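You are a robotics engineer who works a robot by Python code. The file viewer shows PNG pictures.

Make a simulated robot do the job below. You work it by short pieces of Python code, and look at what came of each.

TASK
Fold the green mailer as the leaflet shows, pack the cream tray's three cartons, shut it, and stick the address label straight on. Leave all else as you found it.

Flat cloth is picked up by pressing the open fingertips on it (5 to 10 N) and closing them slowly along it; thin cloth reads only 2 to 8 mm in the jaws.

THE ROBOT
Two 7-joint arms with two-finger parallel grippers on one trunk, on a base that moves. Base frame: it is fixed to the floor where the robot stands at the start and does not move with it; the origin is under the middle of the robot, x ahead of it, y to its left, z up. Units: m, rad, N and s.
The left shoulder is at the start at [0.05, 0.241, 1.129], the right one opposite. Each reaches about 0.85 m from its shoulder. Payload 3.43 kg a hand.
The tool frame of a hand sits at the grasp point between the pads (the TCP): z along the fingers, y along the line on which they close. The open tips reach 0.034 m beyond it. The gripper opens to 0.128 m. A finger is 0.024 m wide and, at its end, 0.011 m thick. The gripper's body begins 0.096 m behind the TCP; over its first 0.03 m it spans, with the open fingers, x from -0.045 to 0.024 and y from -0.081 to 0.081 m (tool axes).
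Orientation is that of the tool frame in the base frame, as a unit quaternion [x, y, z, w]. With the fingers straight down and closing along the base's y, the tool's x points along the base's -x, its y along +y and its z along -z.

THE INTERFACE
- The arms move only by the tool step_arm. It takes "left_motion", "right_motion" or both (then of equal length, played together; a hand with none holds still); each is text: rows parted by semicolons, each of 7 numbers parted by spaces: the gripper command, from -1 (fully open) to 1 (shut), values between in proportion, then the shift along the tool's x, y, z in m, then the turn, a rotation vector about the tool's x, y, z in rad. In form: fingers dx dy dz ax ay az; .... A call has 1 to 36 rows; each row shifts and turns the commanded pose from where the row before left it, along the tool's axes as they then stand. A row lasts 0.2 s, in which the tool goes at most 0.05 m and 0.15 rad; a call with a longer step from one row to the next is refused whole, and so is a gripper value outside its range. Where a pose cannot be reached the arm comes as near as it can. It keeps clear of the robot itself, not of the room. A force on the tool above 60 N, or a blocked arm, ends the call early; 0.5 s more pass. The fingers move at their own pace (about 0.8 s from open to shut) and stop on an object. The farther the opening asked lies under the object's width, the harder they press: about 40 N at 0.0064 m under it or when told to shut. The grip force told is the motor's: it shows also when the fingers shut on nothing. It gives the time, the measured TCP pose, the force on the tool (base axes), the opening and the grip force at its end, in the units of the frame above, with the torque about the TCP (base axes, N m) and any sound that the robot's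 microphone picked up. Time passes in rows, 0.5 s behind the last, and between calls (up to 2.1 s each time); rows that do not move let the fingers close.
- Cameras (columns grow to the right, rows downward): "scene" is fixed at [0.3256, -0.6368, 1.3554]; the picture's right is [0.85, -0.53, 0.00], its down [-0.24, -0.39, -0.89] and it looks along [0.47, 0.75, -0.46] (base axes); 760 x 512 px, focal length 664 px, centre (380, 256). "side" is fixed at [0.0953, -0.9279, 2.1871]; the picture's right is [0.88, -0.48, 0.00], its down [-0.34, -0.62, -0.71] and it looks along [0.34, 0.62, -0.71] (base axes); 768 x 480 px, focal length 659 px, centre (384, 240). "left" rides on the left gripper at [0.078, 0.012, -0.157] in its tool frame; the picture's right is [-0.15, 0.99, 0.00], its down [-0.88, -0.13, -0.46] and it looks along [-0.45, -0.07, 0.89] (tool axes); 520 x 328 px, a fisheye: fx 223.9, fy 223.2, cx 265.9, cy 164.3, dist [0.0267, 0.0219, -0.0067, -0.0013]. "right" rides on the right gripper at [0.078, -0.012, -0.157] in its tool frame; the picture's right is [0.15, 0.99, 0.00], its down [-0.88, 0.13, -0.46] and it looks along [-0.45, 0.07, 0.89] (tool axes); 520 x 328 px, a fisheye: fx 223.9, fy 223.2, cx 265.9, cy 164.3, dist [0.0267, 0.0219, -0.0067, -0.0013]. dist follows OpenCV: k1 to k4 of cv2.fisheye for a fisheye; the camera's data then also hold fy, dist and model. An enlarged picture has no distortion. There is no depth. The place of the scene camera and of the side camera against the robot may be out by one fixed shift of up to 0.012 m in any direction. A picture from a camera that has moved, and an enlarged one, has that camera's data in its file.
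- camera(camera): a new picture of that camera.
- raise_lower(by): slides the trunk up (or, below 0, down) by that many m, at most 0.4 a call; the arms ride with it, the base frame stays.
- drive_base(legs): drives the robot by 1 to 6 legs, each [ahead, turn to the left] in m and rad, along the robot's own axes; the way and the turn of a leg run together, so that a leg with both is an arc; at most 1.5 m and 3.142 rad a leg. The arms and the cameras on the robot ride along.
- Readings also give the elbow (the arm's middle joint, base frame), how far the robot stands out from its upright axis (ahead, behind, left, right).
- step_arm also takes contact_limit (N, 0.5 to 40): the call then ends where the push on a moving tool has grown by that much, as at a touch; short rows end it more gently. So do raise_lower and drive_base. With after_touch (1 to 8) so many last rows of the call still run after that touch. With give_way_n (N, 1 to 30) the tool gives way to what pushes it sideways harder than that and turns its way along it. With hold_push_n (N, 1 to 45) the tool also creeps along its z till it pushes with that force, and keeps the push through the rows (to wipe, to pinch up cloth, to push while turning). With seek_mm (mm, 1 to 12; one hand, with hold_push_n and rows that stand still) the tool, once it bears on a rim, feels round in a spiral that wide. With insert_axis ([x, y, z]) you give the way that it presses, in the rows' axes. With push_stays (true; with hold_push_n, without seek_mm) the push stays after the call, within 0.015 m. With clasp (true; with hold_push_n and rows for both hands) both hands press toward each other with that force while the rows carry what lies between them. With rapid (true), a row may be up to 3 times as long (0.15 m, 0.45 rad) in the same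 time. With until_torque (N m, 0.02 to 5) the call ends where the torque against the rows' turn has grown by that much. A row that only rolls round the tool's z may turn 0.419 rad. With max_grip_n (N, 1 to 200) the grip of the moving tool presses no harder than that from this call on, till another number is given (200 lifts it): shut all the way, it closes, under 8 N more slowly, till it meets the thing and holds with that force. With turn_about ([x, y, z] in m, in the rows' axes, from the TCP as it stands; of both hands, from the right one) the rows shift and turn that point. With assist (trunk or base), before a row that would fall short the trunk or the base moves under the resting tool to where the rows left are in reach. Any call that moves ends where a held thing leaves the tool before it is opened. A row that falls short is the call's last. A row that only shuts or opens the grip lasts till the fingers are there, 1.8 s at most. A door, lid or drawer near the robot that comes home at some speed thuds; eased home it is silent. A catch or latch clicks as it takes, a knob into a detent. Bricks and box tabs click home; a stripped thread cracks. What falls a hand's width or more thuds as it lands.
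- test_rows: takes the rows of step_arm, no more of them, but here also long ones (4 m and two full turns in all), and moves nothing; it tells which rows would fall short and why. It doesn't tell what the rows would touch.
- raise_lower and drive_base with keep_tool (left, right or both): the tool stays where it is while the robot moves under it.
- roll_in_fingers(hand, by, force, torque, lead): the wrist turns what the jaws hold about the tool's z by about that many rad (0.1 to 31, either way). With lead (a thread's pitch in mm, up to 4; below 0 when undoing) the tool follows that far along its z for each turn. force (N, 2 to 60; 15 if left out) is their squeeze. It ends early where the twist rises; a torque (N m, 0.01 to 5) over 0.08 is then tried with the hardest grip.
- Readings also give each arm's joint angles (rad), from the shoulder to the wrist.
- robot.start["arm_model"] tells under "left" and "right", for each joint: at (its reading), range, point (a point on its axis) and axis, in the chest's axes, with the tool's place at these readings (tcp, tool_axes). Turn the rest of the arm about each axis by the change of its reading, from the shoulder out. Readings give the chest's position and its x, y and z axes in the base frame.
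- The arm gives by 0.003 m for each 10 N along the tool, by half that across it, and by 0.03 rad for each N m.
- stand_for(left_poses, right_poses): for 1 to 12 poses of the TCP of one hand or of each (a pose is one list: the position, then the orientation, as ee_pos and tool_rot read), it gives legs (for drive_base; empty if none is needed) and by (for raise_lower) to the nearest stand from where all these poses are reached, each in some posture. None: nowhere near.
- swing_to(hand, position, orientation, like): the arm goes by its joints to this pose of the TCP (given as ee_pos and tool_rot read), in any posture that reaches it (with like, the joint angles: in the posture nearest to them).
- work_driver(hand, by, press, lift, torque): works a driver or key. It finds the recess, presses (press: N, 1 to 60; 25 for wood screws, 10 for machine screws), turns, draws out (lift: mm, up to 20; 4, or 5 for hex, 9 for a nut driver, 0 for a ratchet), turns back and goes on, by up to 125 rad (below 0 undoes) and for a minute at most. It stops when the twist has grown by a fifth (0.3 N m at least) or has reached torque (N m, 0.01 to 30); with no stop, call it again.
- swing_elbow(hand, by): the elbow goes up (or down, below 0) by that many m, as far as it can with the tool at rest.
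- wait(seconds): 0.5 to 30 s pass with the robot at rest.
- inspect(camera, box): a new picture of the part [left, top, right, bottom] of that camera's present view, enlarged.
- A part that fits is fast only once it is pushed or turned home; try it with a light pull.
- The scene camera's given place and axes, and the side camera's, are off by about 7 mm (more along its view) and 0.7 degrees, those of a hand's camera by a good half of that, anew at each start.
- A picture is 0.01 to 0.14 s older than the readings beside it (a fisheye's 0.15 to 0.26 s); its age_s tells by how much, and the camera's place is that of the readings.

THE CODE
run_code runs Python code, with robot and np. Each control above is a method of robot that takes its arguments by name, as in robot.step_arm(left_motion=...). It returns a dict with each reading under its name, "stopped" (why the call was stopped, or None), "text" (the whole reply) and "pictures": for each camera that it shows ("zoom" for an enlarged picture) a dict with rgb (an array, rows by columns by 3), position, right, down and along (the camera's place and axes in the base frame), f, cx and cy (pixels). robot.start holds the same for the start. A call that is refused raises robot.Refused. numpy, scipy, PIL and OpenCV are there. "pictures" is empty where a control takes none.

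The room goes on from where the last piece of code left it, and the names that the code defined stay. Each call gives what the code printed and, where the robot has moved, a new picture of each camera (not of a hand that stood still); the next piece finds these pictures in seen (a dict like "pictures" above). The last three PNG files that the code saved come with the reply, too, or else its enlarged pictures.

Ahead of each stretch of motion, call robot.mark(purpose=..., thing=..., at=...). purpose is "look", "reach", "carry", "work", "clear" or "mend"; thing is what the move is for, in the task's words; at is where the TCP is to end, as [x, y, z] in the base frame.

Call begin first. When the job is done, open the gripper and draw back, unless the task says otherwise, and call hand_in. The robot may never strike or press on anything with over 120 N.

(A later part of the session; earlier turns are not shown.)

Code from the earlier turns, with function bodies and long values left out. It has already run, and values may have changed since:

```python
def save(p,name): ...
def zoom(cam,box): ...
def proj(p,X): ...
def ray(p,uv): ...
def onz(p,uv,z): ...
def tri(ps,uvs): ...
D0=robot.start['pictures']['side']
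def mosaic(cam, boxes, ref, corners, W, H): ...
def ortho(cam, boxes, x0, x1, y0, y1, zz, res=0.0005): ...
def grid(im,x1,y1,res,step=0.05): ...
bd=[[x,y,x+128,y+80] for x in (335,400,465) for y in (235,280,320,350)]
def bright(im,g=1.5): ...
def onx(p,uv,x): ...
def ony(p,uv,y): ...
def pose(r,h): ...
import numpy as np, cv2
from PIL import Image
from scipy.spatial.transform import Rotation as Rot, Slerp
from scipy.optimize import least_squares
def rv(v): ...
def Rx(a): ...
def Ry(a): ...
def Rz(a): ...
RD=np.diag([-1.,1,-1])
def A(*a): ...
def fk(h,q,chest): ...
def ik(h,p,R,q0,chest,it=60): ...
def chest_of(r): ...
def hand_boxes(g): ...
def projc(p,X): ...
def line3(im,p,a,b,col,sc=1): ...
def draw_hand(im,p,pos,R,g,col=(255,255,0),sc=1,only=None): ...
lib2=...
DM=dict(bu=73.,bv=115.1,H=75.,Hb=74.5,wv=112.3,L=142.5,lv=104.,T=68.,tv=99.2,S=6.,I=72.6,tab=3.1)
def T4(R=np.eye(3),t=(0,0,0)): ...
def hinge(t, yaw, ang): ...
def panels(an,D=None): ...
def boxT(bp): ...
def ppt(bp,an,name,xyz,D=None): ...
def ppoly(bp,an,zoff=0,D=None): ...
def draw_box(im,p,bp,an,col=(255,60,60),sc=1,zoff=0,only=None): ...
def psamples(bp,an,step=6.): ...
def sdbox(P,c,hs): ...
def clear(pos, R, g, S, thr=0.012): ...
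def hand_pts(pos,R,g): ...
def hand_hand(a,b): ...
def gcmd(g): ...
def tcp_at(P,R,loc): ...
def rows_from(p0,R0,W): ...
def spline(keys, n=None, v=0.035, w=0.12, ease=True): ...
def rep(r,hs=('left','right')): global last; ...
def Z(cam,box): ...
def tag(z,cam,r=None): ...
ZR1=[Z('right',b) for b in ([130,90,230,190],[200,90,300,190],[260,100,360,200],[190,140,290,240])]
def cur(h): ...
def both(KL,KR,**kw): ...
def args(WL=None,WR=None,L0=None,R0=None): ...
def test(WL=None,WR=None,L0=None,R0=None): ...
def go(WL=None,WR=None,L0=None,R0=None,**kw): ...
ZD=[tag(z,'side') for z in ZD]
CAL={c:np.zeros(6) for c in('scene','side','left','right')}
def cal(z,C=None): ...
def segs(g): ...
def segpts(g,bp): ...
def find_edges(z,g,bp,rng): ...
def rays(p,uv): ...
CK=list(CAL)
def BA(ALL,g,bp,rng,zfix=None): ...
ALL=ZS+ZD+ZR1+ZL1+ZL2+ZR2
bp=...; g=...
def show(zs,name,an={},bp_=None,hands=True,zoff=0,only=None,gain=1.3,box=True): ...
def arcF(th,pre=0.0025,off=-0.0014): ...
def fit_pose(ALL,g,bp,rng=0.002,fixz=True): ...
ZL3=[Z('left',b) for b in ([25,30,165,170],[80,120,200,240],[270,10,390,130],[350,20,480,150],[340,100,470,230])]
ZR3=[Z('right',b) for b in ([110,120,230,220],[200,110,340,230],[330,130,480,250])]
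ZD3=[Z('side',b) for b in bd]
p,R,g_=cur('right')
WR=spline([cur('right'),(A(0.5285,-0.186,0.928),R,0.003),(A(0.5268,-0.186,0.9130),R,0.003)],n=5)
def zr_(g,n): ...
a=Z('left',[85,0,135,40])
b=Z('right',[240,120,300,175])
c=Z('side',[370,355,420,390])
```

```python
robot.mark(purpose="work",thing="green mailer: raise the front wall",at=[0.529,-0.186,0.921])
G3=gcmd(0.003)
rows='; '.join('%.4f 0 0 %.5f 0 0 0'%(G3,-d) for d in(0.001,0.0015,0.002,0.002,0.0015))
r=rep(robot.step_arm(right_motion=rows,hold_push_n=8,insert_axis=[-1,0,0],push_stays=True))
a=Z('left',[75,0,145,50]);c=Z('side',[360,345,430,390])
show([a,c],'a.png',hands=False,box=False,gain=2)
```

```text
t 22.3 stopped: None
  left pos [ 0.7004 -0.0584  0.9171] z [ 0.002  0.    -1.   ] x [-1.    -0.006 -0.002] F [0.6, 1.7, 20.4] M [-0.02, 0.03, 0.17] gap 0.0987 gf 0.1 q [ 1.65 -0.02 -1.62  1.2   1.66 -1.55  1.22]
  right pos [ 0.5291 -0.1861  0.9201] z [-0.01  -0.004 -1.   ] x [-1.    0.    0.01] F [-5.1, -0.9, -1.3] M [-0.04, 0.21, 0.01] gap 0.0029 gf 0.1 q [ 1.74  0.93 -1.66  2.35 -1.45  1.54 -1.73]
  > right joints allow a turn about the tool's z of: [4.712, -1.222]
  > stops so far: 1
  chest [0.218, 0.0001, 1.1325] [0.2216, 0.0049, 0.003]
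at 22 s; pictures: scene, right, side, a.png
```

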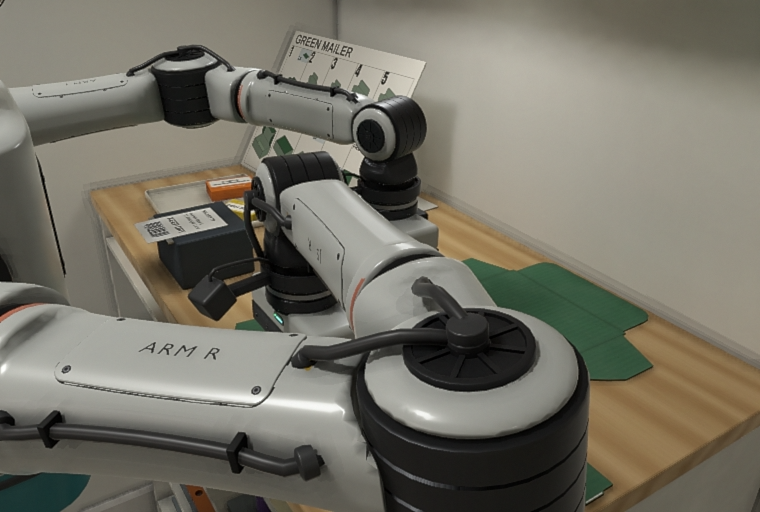

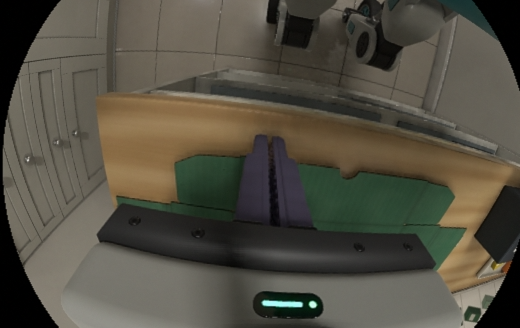

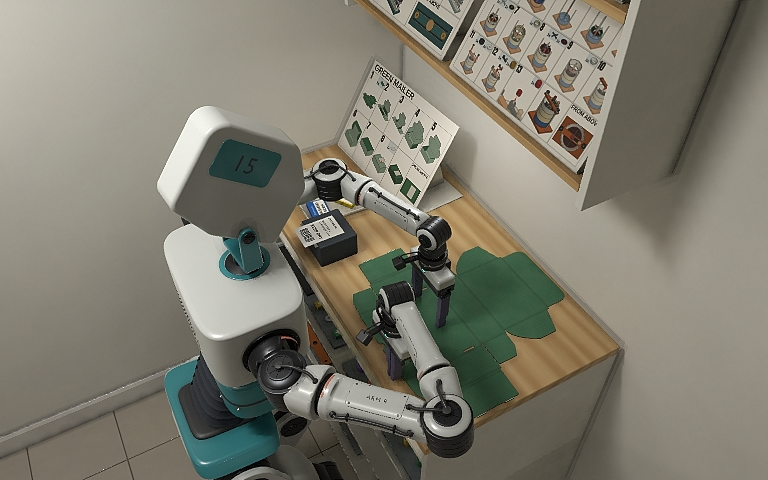

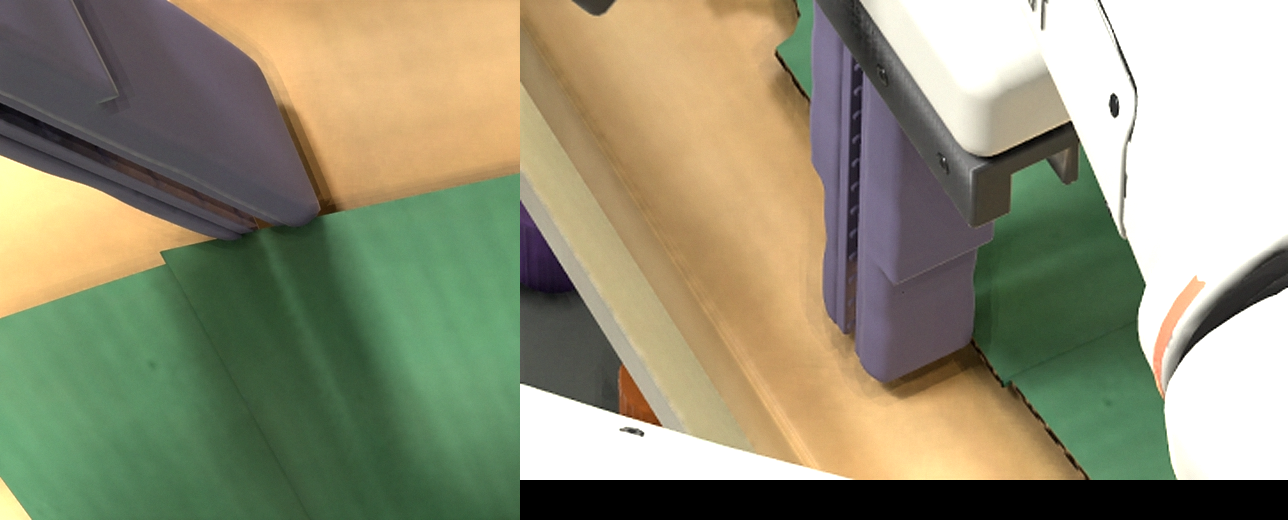

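```python
def arc_rows(ths,r=0.0727,g=0.003):
    out=[]
    for a,b in zip(ths[:-1],ths[1:]):
        a,b=np.radians(a),np.radians(b)
        dx=-r*(np.cos(b)-np.cos(a));dz=r*(np.sin(b)-np.sin(a))
        out.append('%.4f %.5f 0 %.5f 0 0 0'%(gcmd(g),-dx,-dz))
    return '; '.join(out)
robot.mark(purpose="work",thing="green mailer: raise the front wall",at=[0.552,-0.186,0.967])
t=np.radians(22)
r=rep(robot.step_arm(right_motion=arc_rows([4,5.5,8,11,15,19,24,29,34,39,43,45]),hold_push_n=8,insert_axis=[-np.cos(t),0,np.sin(t)],push_stays=True))
```

```text
t 24.9 stopped: None
  left pos [ 0.7005 -0.0585  0.9171] z [ 0.  0. -1.] x [-1.    -0.006 -0.   ] F [-0.9, 1.5, 21.4] M [0.04, 0.04, 0.11] gap 0.0987 gf 0.0 q [ 1.65 -0.02 -1.62  1.2   1.66 -1.55  1.23]
  right pos [ 0.5763 -0.1871  0.9592] z [ 0.    -0.002 -1.   ] x [-1.  0. -0.] F [0.0, -0.1, 0.1] M [0.01, 0.02, 0.0] gap 0.0032 gf 0.1 q [ 1.79  0.88 -1.59  2.17 -1.37  1.62 -1.85]
  > right joints allow a turn about the tool's z of: [4.887, -1.047]
  > stops so far: 1
  chest [0.2172, 0.0002, 1.1317] [0.2216, 0.0049, 0.003]
at 25 s; pictures: scene, right, side
```

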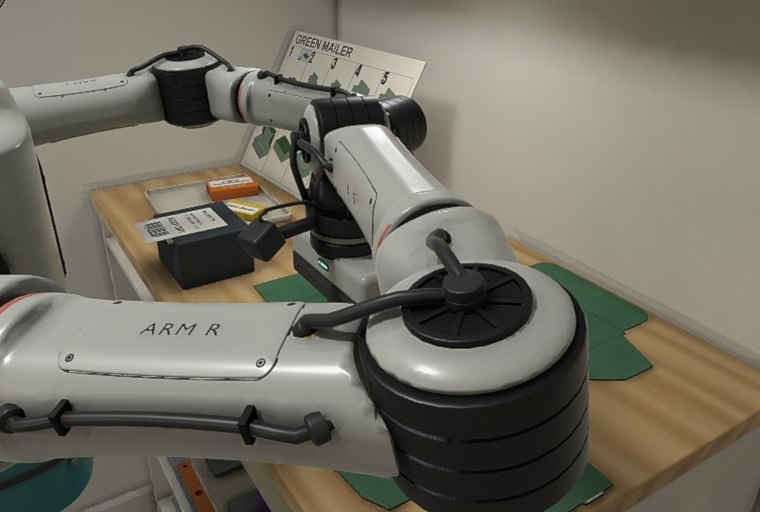

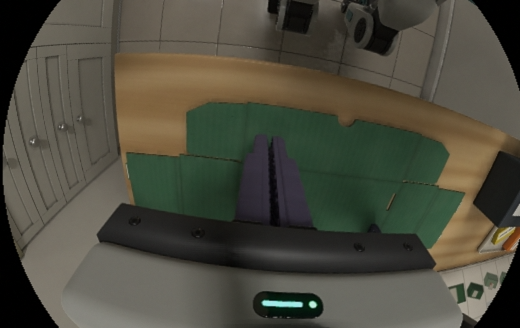

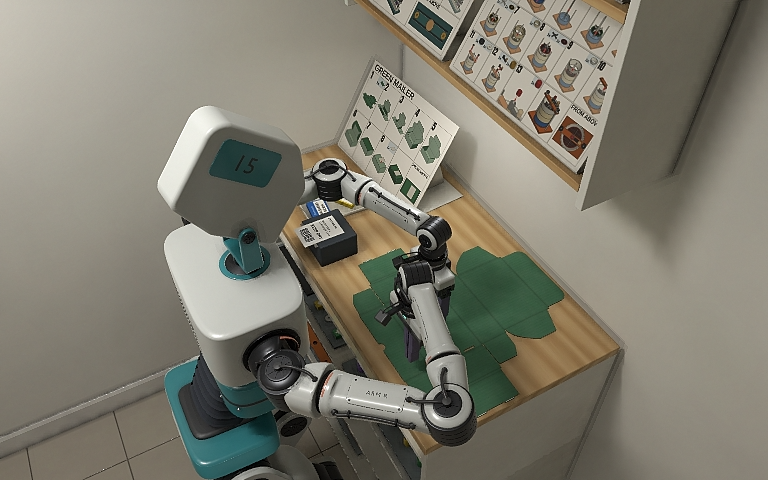

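```python
a=Z('right',[170,80,270,180]);b=Z('right',[380,110,480,210]);c=Z('left',[40,0,200,120])
ZD3=[Z('side',b_) for b_ in bd]
bp2=fit_pose(ZD3,g,bp,0.004);bp2=fit_pose(ZD3,g,bp2,0.002);print(np.round(bp2,4))
DM.update(bu=71.7,bv=113.2,H=72.7,Hb=73.2,wv=110.3,L=140,lv=102.1,T=66.2,tv=97.5,S=6.,I=72.0,tab=3.0)
show([a,b,c],'a.png',hands=False,box=False,gain=1.5)
show([a,b,c],'b.png',bp_=bp2,zoff=1.5,hands=False,gain=1.5)
show([Z('scene',[340,450,440,512]),Z('side',[345,285,409,345])],'c.png',hands=False,box=False,gain=1.6)
```

```text
[32, 16, 9, 5, 12, 24, 39, 29, 24, 29, 35, 23] 0.17
[33, 17, 9, 5, 12, 25, 38, 28, 24, 32, 37, 23] 0.17
[ 0.6863 -0.0987  0.8777  0.6955]
at 25 s; pictures: a.png, b.png, c.png
```

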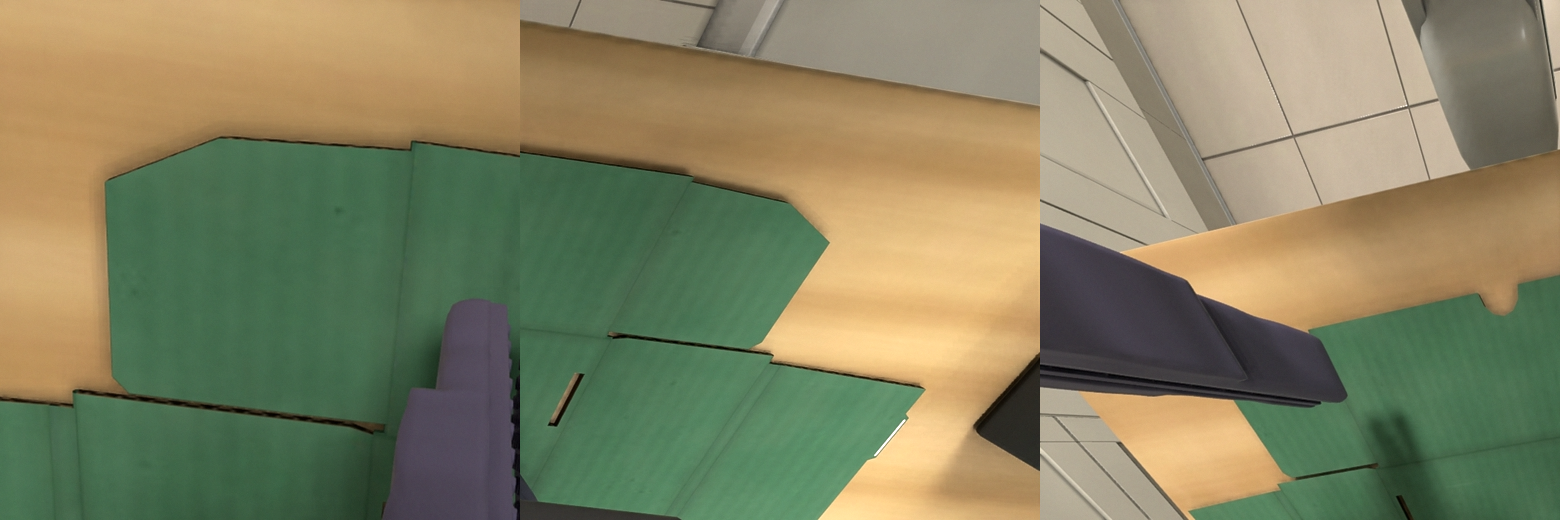

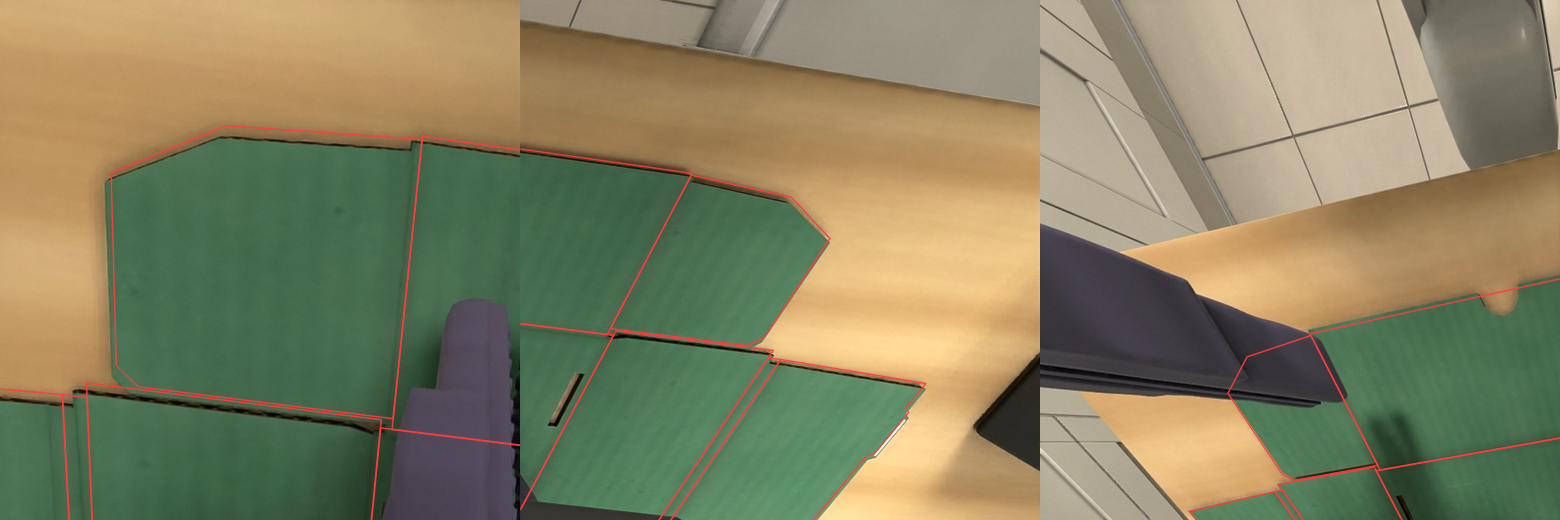

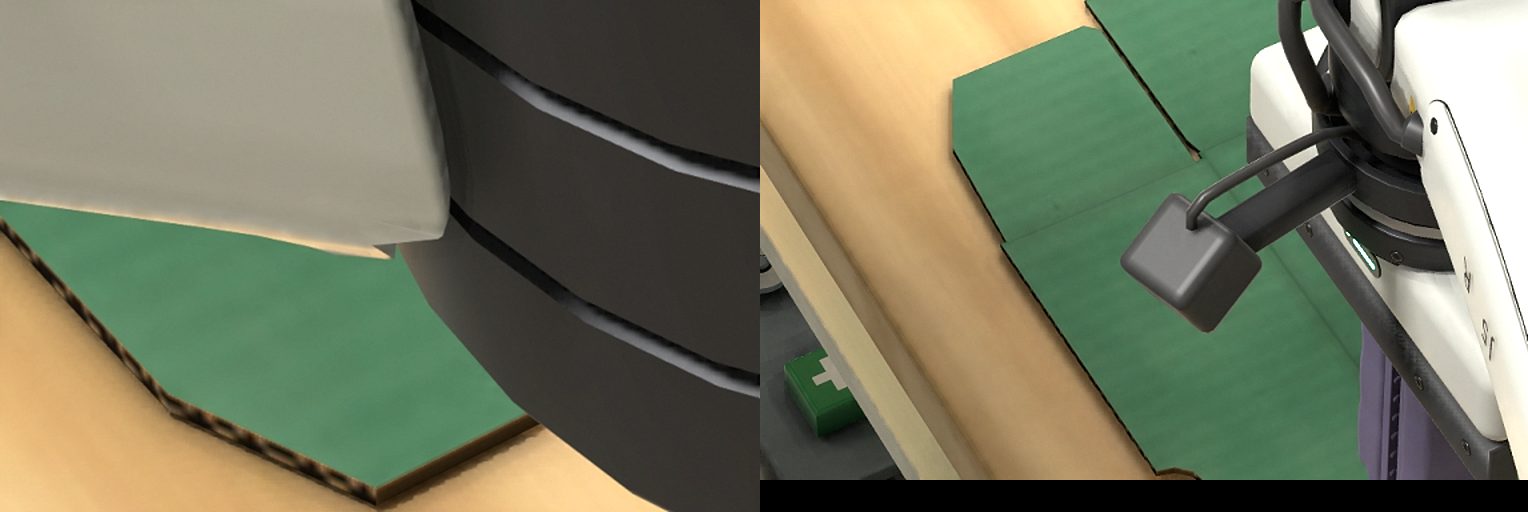

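```python
for rng in(0.002,0.0015):
    g,bp=BA(ALL,g,bp,rng,zfix=0.8805)
print(np.round(bp,4),{k:round(float(v),1) for k,v in g.items()})
for c in CK: print(c,(CAL[c][:3]*1000).round(1),np.degrees(CAL[c][3:]).round(2))
bp2=fit_pose(ZD3,g,bp,0.004);bp2=fit_pose(ZD3,g,bp2,0.002);print(np.round(bp2,4));BP=bp2
ZT=0.879
zs=[cal(z) for z in ZD]+[cal(tag(D0,'side'))]
o=ortho(None,[cal(z) for z in ZR1]+[cal(Z('right',[100,40,260,200]))],0.44,0.70,-0.42,0.0,ZT,0.0004)
Image.fromarray(grid(bright(o,1.3),0.70,0.0,0.0004,0.02)).save('a.png')
o=ortho(None,[cal(Z('side',[400,300,640,470]))],0.44,1.1,-0.45,-0.1,ZT,0.0005)
Image.fromarray(grid(bright(o,1.3),1.1,-0.1,0.0005,0.05)).save('b.png')
```

```text
n [56, 37, 8, 5, 40, 18, 32, 30, 14, 7, 30, 12, 17, 12, 15, 18, 81, 50, 36, 36, 40, 41, 66, 69, 25, 30, 37, 30, 64, 74, 66, 41, 75, 73, 35, 38, 26, 33, 16, 16, 2, 25] med res 0.07
n [56, 37, 8, 5, 41, 18, 32, 31, 14, 7, 30, 12, 17, 12, 15, 18, 81, 50, 36, 36, 44, 44, 66, 69, 25, 30, 37, 30, 64, 74, 66, 41, 75, 73, 34, 37, 26, 33, 16, 16, 2, 25] med res 0.07
[ 0.6849 -0.0983  0.8805  0.1885] {'uf': 144.4, 'ev': 177.5, 'iv': 264.4, 'i0': 68.6, 'i1': 65.4, 'ou': 73.0, 's0': 104.5, 's1': 109.4, 'su0': 23.0, 'su1': 52.7, 'dv': 166.0, 'tv': 97.5, 'ut': 351.1, 'eb': 76.0}
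scene [ 0.1  5.4 -9. ] [ 0.21 -0.54 -0.07]
side [  2.1   1.4 -10.8] [ 0.05 -0.04 -0.1 ]
left [-0.1  1.  -4.6] [-0.03  0.61  0.03]
right [ 0.5 -4.1 -2.8] [-0.25  0.21 -0.25]
[33, 16, 9, 5, 12, 24, 39, 29, 24, 29, 35, 23] 0.18
[33, 17, 9, 5, 12, 24, 38, 28, 24, 32, 37, 23] 0.16
[ 0.6863 -0.0987  0.8805  0.6943]
at 25 s; pictures: a.png, b.png
```

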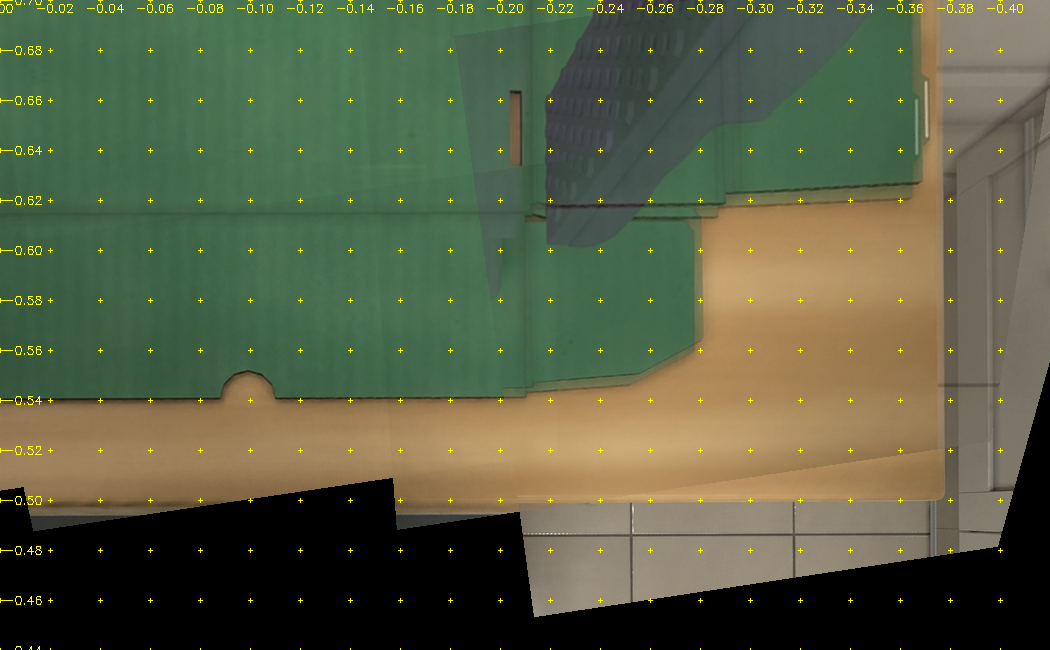

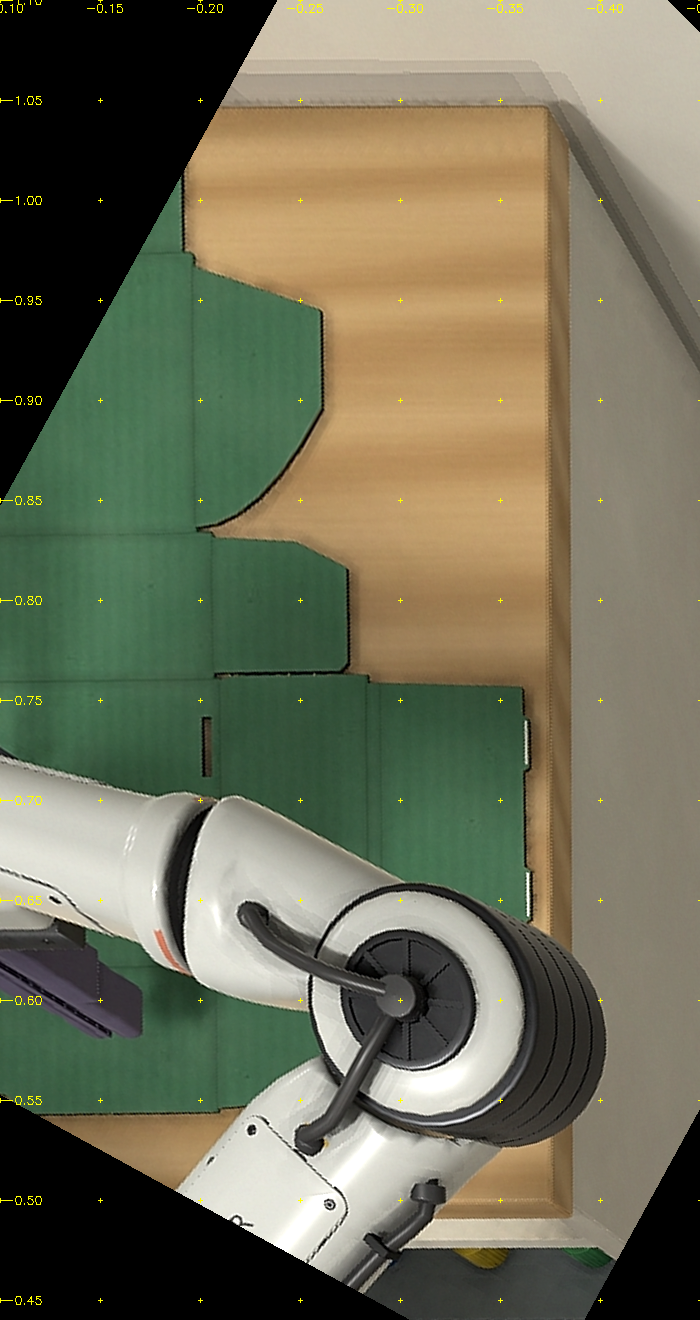

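```python
lib2=lib2.replace("ear=[(0,3),(63,3),(68.2,8),(68.2,55),(43,69),(0,72)]","ear=[(0,3),(62.5,3),(67.2,7.5),(67.2,54),(42,67.5),(0,70.5)]")
lib2=lib2.replace("dust=[(0,2),(15,4.5),(30,12),(41,22),(56,43),(65,63),(65,112),(0,134.5)]","dust=[(0,2),(15,5),(30,15),(41,26),(54,44),(64,62),(64,110),(0,132)]")
lib2=lib2.replace("rect(D['H'],74)","rect(D['Ho'],73)").replace("S=O@hinge((D['H'],0,0)","S=O@hinge((D['Ho'],0,0)").replace("rect(D['S'],70)","rect(D['S'],68.6)").replace("[(0,-70),(l,-67),(l,-53),(t,-51),(t,-26),(l,-24),(l,24),(t,26),(t,51),(l,53),(l,67),(0,70)]","[(0,-68.6),(l,-65.4),(l,-52),(t,-50),(t,-26),(l,-24),(l,24),(t,26),(t,50),(l,52),(l,65.4),(0,68.6)]")
exec(lib2)
DM.update(bu=71.7,bv=113.2,H=72.7,Hb=73.2,wv=110.3,L=140,lv=102.1,T=66.2,tv=97.5,S=6.,I=71.4,tab=3.0,Ho=73.8)
def unit(v): v=np.asarray(v,float);return v/np.linalg.norm(v)
def frame(d,xh):
    z=unit(d);x=unit(np.asarray(xh,float)-z*(z@np.asarray(xh,float)));return np.column_stack([x,np.cross(z,x),z])
def mind(pos,R,g,Q):
    Ql=(Q-pos)@R
    return min(sdbox(Ql,c,hs).min() for m,c,hs in hand_boxes(g))-0.0015
def approach(Q,pos,R,g,dr,gap=0.0,back=0.05):
    # slide the hand along dr from 'back' behind pos until it touches points Q
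    dr=unit(dr);p=pos-dr*back
    for i in range(200):
        d=mind(p,R,g,Q)-gap
        if d<0.0001: return p
        p=p+dr*d
    return None
def track(h,W,q0=None,chest=None):
    q=np.array(last[h+'_joint angles'] if q0 is None else q0);ch=chest or chest_of(last);out=[]
    for p,R,g_ in W:
        q,e=ik(h,p,R,q,ch);out.append((q.copy(),e,fk(h,q,ch)[2][3]))
    return out
def tableclear(pos,R,g):
    Q=hand_pts(pos,R,g)
    return sdbox(Q,A(0.775,0.17,0.479),A(0.276,0.546,0.40)).min()
BT=[0.612,-0.247,0.8805,0.0]
def front_path(bp,R,ths,v=-88,g=0.003,c=0.024):
    W=[]
    for th in ths:
        an=dict(F=th);S=psamples(bp,an,3.);Q=np.vstack([S['F'],S['eFR']])
        t=np.radians(th);n=Rz(bp[3])@A(np.sin(t),0,np.cos(t))
        d=R[:,2];dxz=unit(A(d[0],0,d[2]));lean=np.degrees(np.arcsin(dxz[0]))
        if th<90-lean:
            E=ppt(bp,an,'F',(DM['H'],-v,0));up=A(-dxz[2],0,dxz[0])
            tip=E+d*c/np.hypot(d[0],d[2]);p=approach(Q,tcp_at(tip,R,(0,0,0.034)),R,g,up)
        else:
            up=A(-dxz[2],0,dxz[0])
            tip=ppt(bp,an,'F',(DM['H']-c*1000+ min(6,(th-90+lean)*0.15),-v,0))-up*0.014+A(0,d[1]*c/np.hypot(d[0],d[2]),0)
            p=approach(Q,tcp_at(tip,R,(0,0,0.034)),R,g,n,back=0.03)
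        W.append((p,R,g))
    return W
for d,xh in [((0.5,0.45,-0.74),(-1,0,0)),((0.5,0.45,-0.74),(-1,0.5,0)),((0.5,0.45,-0.74),(-0.5,1,0))]:
    RF=frame(d,xh)
    WF=front_path(BT,RF,[0,10,20,30,40,50,60,70,80,90,100,110,120,130])
    pre=(WF[0][0]+A(-0.003,0,-0.012),RF,0.003)
    WR=spline([cur('right'),(A(0.475,-0.30,0.945),Slerp([0,1],Rot.from_matrix([RD,RF]))(0.65).as_matrix(),0.003),pre])
    T=track('right',WR+WF)
    print(d,xh,len(WR));
    for i in(len(WR)//2,len(WR)-1,len(WR)+5,len(WR)+13): print('  ',T[i][0].round(2),round(T[i][1],4),T[i][2].round(2))
    print('  table',[round(tableclear(*w)*1000) for w in WR+WF])
    print('  left',[hand_hand(w,(A(0.626,-0.207,0.9166),RD,0.099))[0] for w in WF])
    test(WR=WR+WF)
print(np.array([w[0] for w in WF]).round(4))
```

```text
(0.5, 0.45, -0.74) (-1, 0, 0) 9
   [ 1.87  1.9  -1.66  2.5  -1.34  1.35 -2.46] 0.032 [ 0.19 -0.54  1.11]
   [ 1.99  2.54 -2.11  2.5  -1.54  1.16 -2.99] 0.0216 [ 0.05 -0.43  1.02]
   [ 2.08  2.44 -1.9   2.5  -1.35  1.29 -2.9 ] 0.0039 [ 0.07 -0.46  1.02]
   [ 2.12  2.14 -1.98  2.4  -1.41  1.16 -2.72] 0.0 [ 0.14 -0.51  1.05]
  table [45, 43, 39, 36, 35, 30, 17, 22, 24, 21, 20, 17, 14, 18, 22, 25, 29, 33, 36, 36, 35, 32, 28]
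  left [121, 116, 110, 104, 99, 95, 91, 88, 86, 83, 79, 73, 67, 61]
TEST: right hand would fall short: row 3, 4, 5, 6, 7, 8, 9 (row 3: joint 4 at its end (1 is at the shoulder); short by 0.008 m and 0.017 rad; another posture of the arm reaches the last pose; with assist the robot looks for a place from which the rows are in reach)
(0.5, 0.45, -0.74) (-1, 0.5, 0) 10
   [ 1.85  1.95 -1.66  2.5  -1.31  1.33 -2.26] 0.026 [ 0.17 -0.54  1.1 ]
   [ 1.6   2.46 -2.03  2.49 -1.34  0.8  -2.81] 0.0 [ 0.04 -0.45  1.12]
   [ 1.36  2.35 -1.61  2.5  -1.07  0.78 -2.72] 0.0044 [ 0.07 -0.48  1.17]
   [ 1.27  2.08 -1.43  2.4  -1.16  0.73 -2.47] 0.0001 [ 0.14 -0.52  1.17]
  table [46, 44, 41, 38, 36, 34, 28, 19, 21, 23, 20, 19, 17, 17, 16, 21, 26, 30, 34, 37, 38, 36, 32, 29]
  left [132, 127, 121, 115, 110, 103, 98, 94, 89, 84, 79, 73, 67, 63]
TEST: right hand would fall short: row 4, 5, 6, 7, 8, 9, 10 (row 4: joint 4 at its end (1 is at the shoulder); short by 0.013 m and 0.052 rad; another posture of the arm reaches the last pose; with assist the robot looks for a place from which the rows are in reach)
(0.5, 0.45, -0.74) (-0.5, 1, 0) 13
   [ 1.82  1.83 -1.62  2.5  -1.3   1.35 -1.93] 0.015 [ 0.21 -0.55  1.12]
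   [ 1.55  2.44 -2.01  2.49 -1.32  0.76 -2.34] 0.0 [ 0.04 -0.46  1.13]
   [ 1.31  2.34 -1.58  2.5  -1.04  0.74 -2.26] 0.0042 [ 0.07 -0.48  1.18]
   [ 1.21  2.08 -1.39  2.4  -1.13  0.7  -2.  ] 0.0 [ 0.14 -0.52  1.18]
  table [46, 45, 43, 41, 39, 37, 34, 32, 29, 21, 16, 19, 21, 18, 16, 14, 16, 18, 20, 25, 30, 35, 38, 38, 37, 33, 29]
  left [130, 124, 119, 113, 108, 103, 100, 98, 96, 93, 84, 77, 70, 63]
TEST: right hand would fall short: row 6, 7, 8, 9 (row 6: joint 4 at its end (1 is at the shoulder); short by 0.015 m and 0.087 rad; another posture of the arm reaches the last pose; with assist the robot looks for a place from which the rows are in reach)
[[ 0.4495 -0.3382  0.8759]
 [ 0.4506 -0.3382  0.8885]
 [ 0.4538 -0.3382  0.9008]
 [ 0.4592 -0.3382  0.9123]
 [ 0.4665 -0.3382  0.9227]
 [ 0.4754 -0.3382  0.9316]
 [ 0.4839 -0.3382  0.9387]
 [ 0.4909 -0.3382  0.9443]
 [ 0.4989 -0.3382  0.9487]
 [ 0.5074 -0.3382  0.9516]
 [ 0.5175 -0.3382  0.9523]
 [ 0.5265 -0.3382  0.9507]
 [ 0.5352 -0.3382  0.9474]
 [ 0.5434 -0.3382  0.9426]]
at 25 s; pictures: scene, side
```

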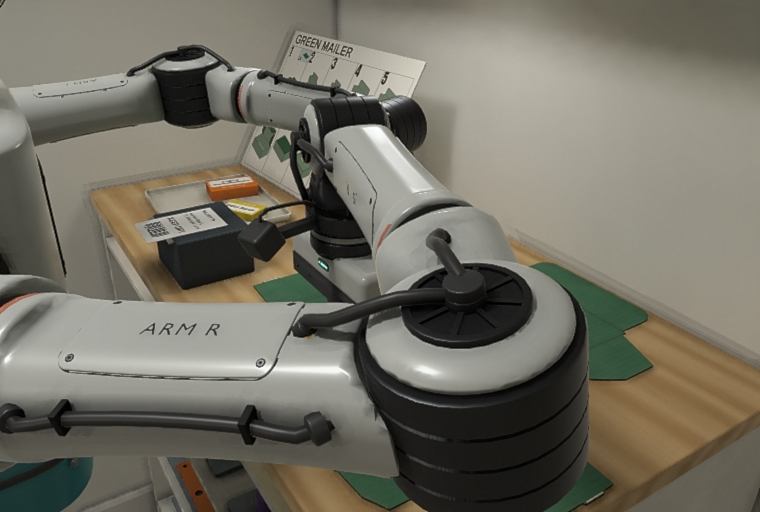

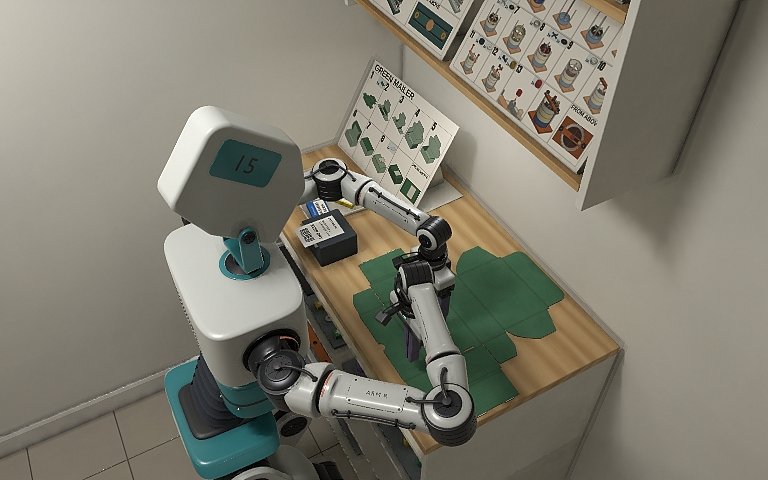

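```python
def slerp(Ra,Rb,t): return Slerp([0,1],Rot.from_matrix([Ra,Rb]))(t).as_matrix()
for d,xh in [((0.40,0.66,-0.63),(-1,0.3,0)),((0.40,0.66,-0.63),(-0.5,1,0))]:
    RF=frame(d,xh)
    WF=front_path(BT,RF,[0,10,20,30,40,50,60,70,80,90,100,110,120,130],v=-85)
    pre=(WF[0][0]+A(-0.003,0,-0.012),RF,0.003)
    WR=spline([cur('right'),(A(0.515,-0.30,0.955),slerp(RD,RF,0.55),0.003),(A(0.462,-0.333,0.915),slerp(RD,RF,0.88),0.003),pre])
    T=track('right',WR+WF)
    print(d,xh,len(WR));
    for i in(len(WR)//2,len(WR)-1,len(WR)+5,len(WR)+13): print('  ',T[i][0].round(2),round(T[i][1],4),T[i][2].round(2))
    print('  table',[round(tableclear(*w)*1000) for w in WR+WF])
    print('  left',[hand_hand(w,(A(0.626,-0.207,0.9166),RD,0.099))[0] for w in WF])
    test(WR=WR+WF)
print(np.array([w[0] for w in WF]).round(4))
WL=spline([cur('left'),(cur('left')[0]+A(BT[0]-BP[0],BT[1]-BP[1],0),Rz(-BP[3])@cur('left')[1],0.099)],v=0.02)
print(track('left',WL)[-1])
```

```text
(0.4, 0.66, -0.63) (-1, 0.3, 0) 11
   [ 1.71  1.9  -1.58  2.41 -1.2   1.25 -2.45] 0.0 [ 0.18 -0.54  1.12]
   [ 2.11  2.55 -2.19  2.28 -1.26  1.32 -2.98] 0.0002 [ 0.06 -0.43  0.99]
   [ 2.15  2.39 -2.02  2.32 -1.14  1.35 -2.76] 0.0 [ 0.09 -0.46  1.01]
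   [ 2.24  2.13 -2.13  2.21 -1.14  1.22 -2.66] 0.0002 [ 0.15 -0.51  1.03]
  table [46, 44, 43, 41, 40, 37, 29, 17, 19, 23, 24, 21, 20, 18, 15, 13, 19, 25, 30, 34, 36, 37, 35, 33, 30]
  left [144, 141, 136, 131, 125, 116, 107, 99, 91, 82, 73, 66, 61, 56]
TEST: every row is in reach
(0.4, 0.66, -0.63) (-0.5, 1, 0) 14
   [ 1.71  1.88 -1.59  2.36 -1.15  1.28 -2.16] 0.0 [ 0.19 -0.54  1.12]
   [ 1.71  2.34 -2.11  2.28 -1.03  0.98 -2.61] 0.0 [ 0.07 -0.47  1.09]
   [ 1.71  2.27 -1.85  2.32 -0.94  1.06 -2.4 ] 0.0 [ 0.08 -0.49  1.1 ]
   [ 1.73  2.01 -1.84  2.2  -0.94  0.98 -2.28] 0.0 [ 0.15 -0.53  1.11]
  table [46, 45, 44, 43, 42, 41, 40, 38, 30, 22, 20, 15, 19, 21, 18, 17, 14, 15, 16, 17, 22, 28, 32, 35, 36, 35, 32, 27]
  left [143, 141, 135, 130, 125, 115, 106, 100, 94, 86, 78, 70, 63, 57]
TEST: every row is in reach
[[ 0.4517 -0.3333  0.8722]
 [ 0.4529 -0.3333  0.8848]
 [ 0.4561 -0.3333  0.897 ]
 [ 0.4615 -0.3333  0.9085]
 [ 0.4688 -0.3333  0.9189]
 [ 0.4777 -0.3333  0.9279]
 [ 0.4869 -0.3333  0.935 ]
 [ 0.4934 -0.3333  0.9405]
 [ 0.5007 -0.3333  0.9449]
 [ 0.5096 -0.3333  0.9481]
 [ 0.5189 -0.3333  0.9493]
 [ 0.5285 -0.3333  0.9477]
 [ 0.537  -0.3333  0.9448]
 [ 0.5455 -0.3333  0.9401]]
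(array([ 1.7207327 , -0.38832157, -1.70837362,  0.97220935,  1.79682775, -1.46527117,  1.38616236]), np.float64(0.027076912746944792), array([0.54406368, 0.10476468, 1.17120959]))
at 25 s; pictures: scene, side
```

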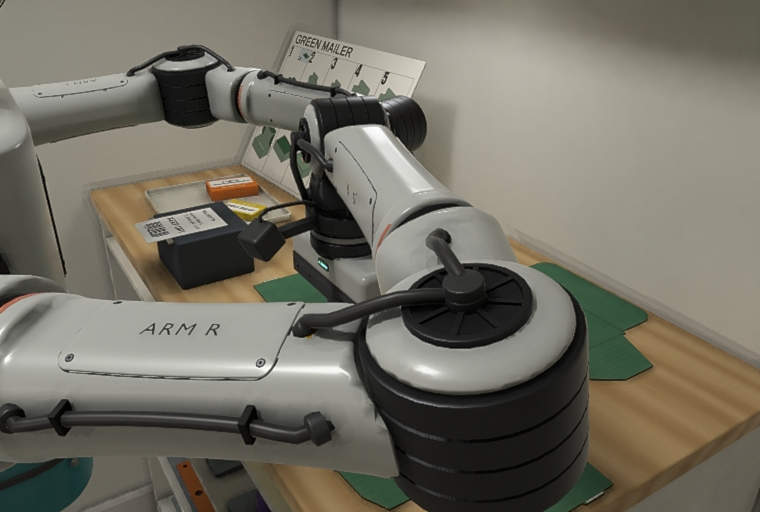

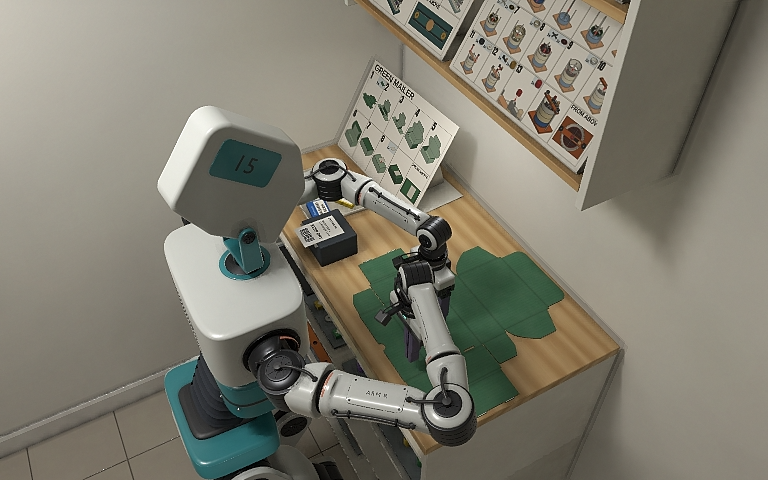

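```python
def lowest_tip(R,g):
    # tool-frame point of the fingertips that lies lowest
    C=np.array([[x,y,0.034] for x in(-0.012,0.012) for y in(-g/2-0.011,g/2+0.011)])
    zc=C@R[2];return C[zc<zc.min()+1e-4].mean(0)
def leanR(az,ln,xaz):
    # hand leans toward azimuth az by ln deg; camera side toward azimuth xaz before the lean
    a=np.radians(az);return rv(np.radians(ln)*A(-np.sin(a),np.cos(a),0))@Rz(xaz-180)@RD
def bpt(bp,u,v,w): return Rz(bp[3])@A(u,v,w)/1000+np.array(bp[:3])
QF=np.vstack([np.vstack([S[k] for k in('F','eFL')]) for S in[psamples(BT,dict(F=t),8.) for t in(60,90,110,130)]])
def QB(t): 
    S=psamples(BT,dict(B=t),8.);return np.vstack([S[k] for k in('B','eBL','lid','dL','tuck')])
QBs={t:QB(t) for t in(110,120,130)}
res=[]
for az in(90,105,120,135,150):
  for ln in(35,45,55):
    for xo in(0,90,-90,180):
      R=leanR(az,ln,az+xo)
      for u in(-10,5,20,35):
        for v in(40,60):
          p=tcp_at(bpt(BT,u,v,1.5),R,lowest_tip(R,0.003))
          cf=mind(p,R,0.003,QF);cb=[mind(p,R,0.003,QBs[t]) for t in QBs]
          res.append((round(min(cf,cb[1])*1000),az,ln,xo,u,v,round(cf*1000),[round(c*1000) for c in cb],round(tableclear(p,R,0.003)*1000)))
res.sort(reverse=True)
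for r_ in res[:25]:
    _,az,ln,xo,u,v=r_[:6];R=leanR(az,ln,az+xo);p=tcp_at(bpt(BT,u,v,1.5),R,lowest_tip(R,0.003))
    W=spline([cur('left'),(p,R,0.003)]);T=track('left',W)[-1]
    print(r_,T[0].round(2),round(T[1],4))
```

```text
(-7, 105, 55, 180, 5, 60, -7, [-3, -6, -15], 3) [ 0.55  0.03 -0.83  1.94  0.72 -1.29  2.98] 0.0001
(-9, 150, 55, 0, 35, 40, -9, [9, -5, -17], 3) [ 1.72 -0.22 -1.94  1.84  0.59 -1.28  1.89] 0.0
(-9, 150, 55, 0, 5, 60, -9, [37, 15, -8], 3) [ 1.73 -0.21 -1.94  1.97  0.58 -1.37  1.97] 0.0
(-9, 150, 55, -90, -10, 60, -9, [50, 22, -7], 3) [ 1.98 -0.34 -2.05  2.    0.7  -1.25  0.64] 0.0
(-9, 150, 55, -90, -10, 40, -9, [51, 22, -8], 3) [ 1.96 -0.38 -2.02  1.92  0.72 -1.25  0.6 ] 0.0
(-9, 150, 45, 90, -10, 60, -9, [21, -6, -19], 3) [ 1.2  -0.14 -1.51  1.92  0.47 -1.67  2.93] 0.0
(-9, 150, 45, 90, -10, 40, -9, [21, -6, -21], 3) [ 1.2  -0.2  -1.52  1.84  0.47 -1.65  2.92] 0.0
(-9, 150, 45, 0, 5, 40, -9, [20, -4, -16], 3) [ 1.75 -0.24 -1.84  1.81  0.85 -1.27  1.76] 0.0
(-9, 150, 45, 0, -10, 60, -9, [34, 7, -14], 3) [ 1.76 -0.2  -1.84  1.92  0.83 -1.31  1.81] 0.0
(-9, 150, 45, -90, 5, 60, -9, [17, -9, -21], 3) [ 1.91 -0.23 -1.94  1.89  0.9  -1.16  0.32] 0.0
(-9, 150, 45, -90, -10, 60, -9, [30, 0, -19], 3) [ 1.92 -0.25 -1.93  1.92  0.91 -1.18  0.35] 0.0
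(-9, 150, 45, -90, -10, 40, -9, [31, 1, -20], 3) [ 1.91 -0.3  -1.92  1.84  0.93 -1.18  0.33] 0.0
(-9, 150, 35, 0, -10, 60, -9, [12, -9, -20], 3) [ 1.75 -0.19 -1.76  1.79  1.07 -1.28  1.6 ] 0.0
(-9, 135, 55, 0, 5, 60, -9, [15, -3, -15], 3) [ 1.62  0.02 -1.9   2.05  0.43 -1.14  1.67] 0.0
(-9, 135, 55, 0, 5, 40, -9, [15, -5, -20], 3) [ 1.63 -0.05 -1.9   1.99  0.46 -1.13  1.68] 0.0
(-9, 135, 55, 0, -10, 40, -9, [29, 5, -14], 3) [ 1.64 -0.07 -1.91  2.02  0.45 -1.17  1.72] 0.0
(-9, 135, 45, -90, -10, 60, -9, [22, -6, -17], 3) [ 1.89 -0.09 -1.95  1.99  0.8  -0.97  0.13] 0.0
(-9, 105, 55, 180, 20, 60, -8, [-7, -9, -15], 3) [ 0.59  0.04 -0.83  1.89  0.75 -1.27  2.96] 0.0001
(-9, 105, 55, 180, -10, 60, -9, [4, -3, -13], 3) [ 0.49 -0.   -0.82  1.99  0.66 -1.34  2.96] 0.0
(-9, 90, 55, 90, 35, 60, 45, [-18, -9, -10], 3) [ 1.22  0.3  -1.41  1.65  1.56 -0.73  1.18] 0.0
(-10, 150, 55, 180, 5, 60, -10, [37, 6, -18], 3) [-0.25 -0.39 -0.86  2.13 -0.42 -1.16  2.99] 0.0588
(-10, 150, 55, 180, -10, 60, -10, [51, 18, -15], 3) [-0.32 -0.39 -0.9   2.16 -0.47 -1.14  2.99] 0.0571
(-10, 150, 55, 180, -10, 40, -10, [49, 9, -23], 3) [-0.31 -0.39 -0.9   2.12 -0.46 -1.11  2.99] 0.0686
(-10, 150, 55, 90, -10, 60, -10, [45, 13, -13], 3) [ 1.11 -0.1  -1.6   2.    0.19 -1.66  2.96] 0.0
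(-10, 150, 55, 0, 35, 60, -10, [9, -6, -19], 3) [ 1.71 -0.16 -1.94  1.91  0.56 -1.3   1.89] 0.0
at 25 s; pictures: none, as the robot has not moved
```

```python
RH1=leanR(90,28,180)
pH=tcp_at(bpt(BP,15,50,1.5+2.5),RH1,lowest_tip(RH1,0.003))
KL=[cur('left'),(cur('left')[0]+A(0,0.004,0.012),slerp(RD,RH1,0.15),0.075),(pH+A(0,0,0.008),slerp(RD,RH1,0.85),0.003),(pH,RH1,0.003)]
KR=[cur('right'),(A(0.515,-0.30,0.955),slerp(RD,RF,0.55),0.003),(A(0.462,-0.333,0.915),slerp(RD,RF,0.88),0.003),pre]
WL,WR=both(KL,KR)
print(len(WL),[round(tableclear(*w)*1000) for w in WL],min(hand_hand(a,b) for a,b in zip(WL,WR)))
t_=test(WL,WR)
Wd=spline([(pH,RH1,0.003),(pH+A(BT[0]-BP[0],BT[1]-BP[1],0),RH1,0.003)],v=0.02)
print(track('left',WL+Wd)[-1])
```

```text
14 [6, 11, 12, 11, 10, 10, 10, 10, 11, 12, 13, 11, 7, 5] (26, 'body')
TEST: every row is in reach
(array([ 1.51551268, -0.01621282, -1.51945034,  1.45611967,  1.56223432, -1.13048949,  1.46235937]), np.float64(6.641845172881732e-05), array([0.57700111, 0.2153159 , 1.11612193]))
at 25 s; pictures: scene, side
```

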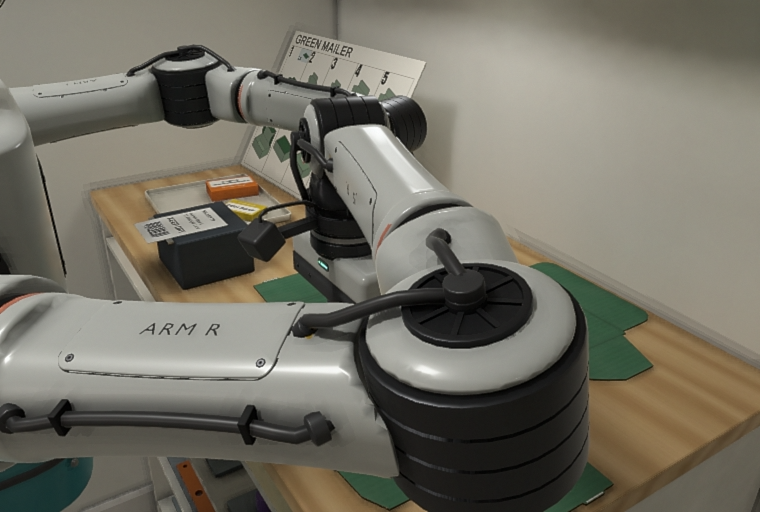

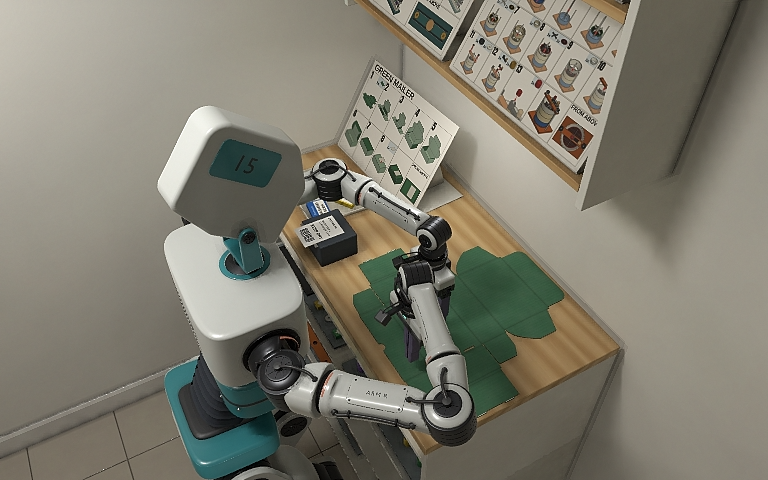

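```python
WL=[(p+A(0,0,0.004 if 0<=i<10 else 0),R,(0.099 if i<1 else g_)) for i,(p,R,g_) in enumerate(WL)]
robot.mark(purpose="reach",thing="green mailer: base panel and underside of the front wall",at=pH.tolist())
go(WL,WR);
```

```text
t 28.8 stopped: None
  left pos [ 0.7019 -0.0442  0.9185] z [-0.001 -0.475 -0.88 ] x [-1.     0.004 -0.001] F [-0.6, 2.6, 16.1] M [0.06, 0.02, -0.06] gap 0.0107 gf 0.1 q [ 1.46  0.37 -1.45  1.54  1.68 -1.2   1.13]
  right pos [ 0.447  -0.3328  0.86  ] z [ 0.401  0.662 -0.633] x [-0.673  0.682  0.287] F [0.5, -0.3, 0.5] M [-0.06, -0.04, 0.0] gap 0.0032 gf 0.1 q [ 1.73  2.36 -2.13  2.29 -1.04  0.99 -2.61]
  > left joints allow a turn about the tool's z of: [4.014, -1.92]
  > right joints allow a turn about the tool's z of: [6.283, -0.524]
  > stops so far: 1
  chest [0.2173, 0.0003, 1.1339] [0.2216, 0.0048, 0.003]
  err left [ 1.2 -0.6 -1.9] [-0.35 -0.06 -0.22]
  err right [-1.7  0.5 -0.2] [-0.02  0.07  0.01]
at 29 s; pictures: scene, right, left, side
```

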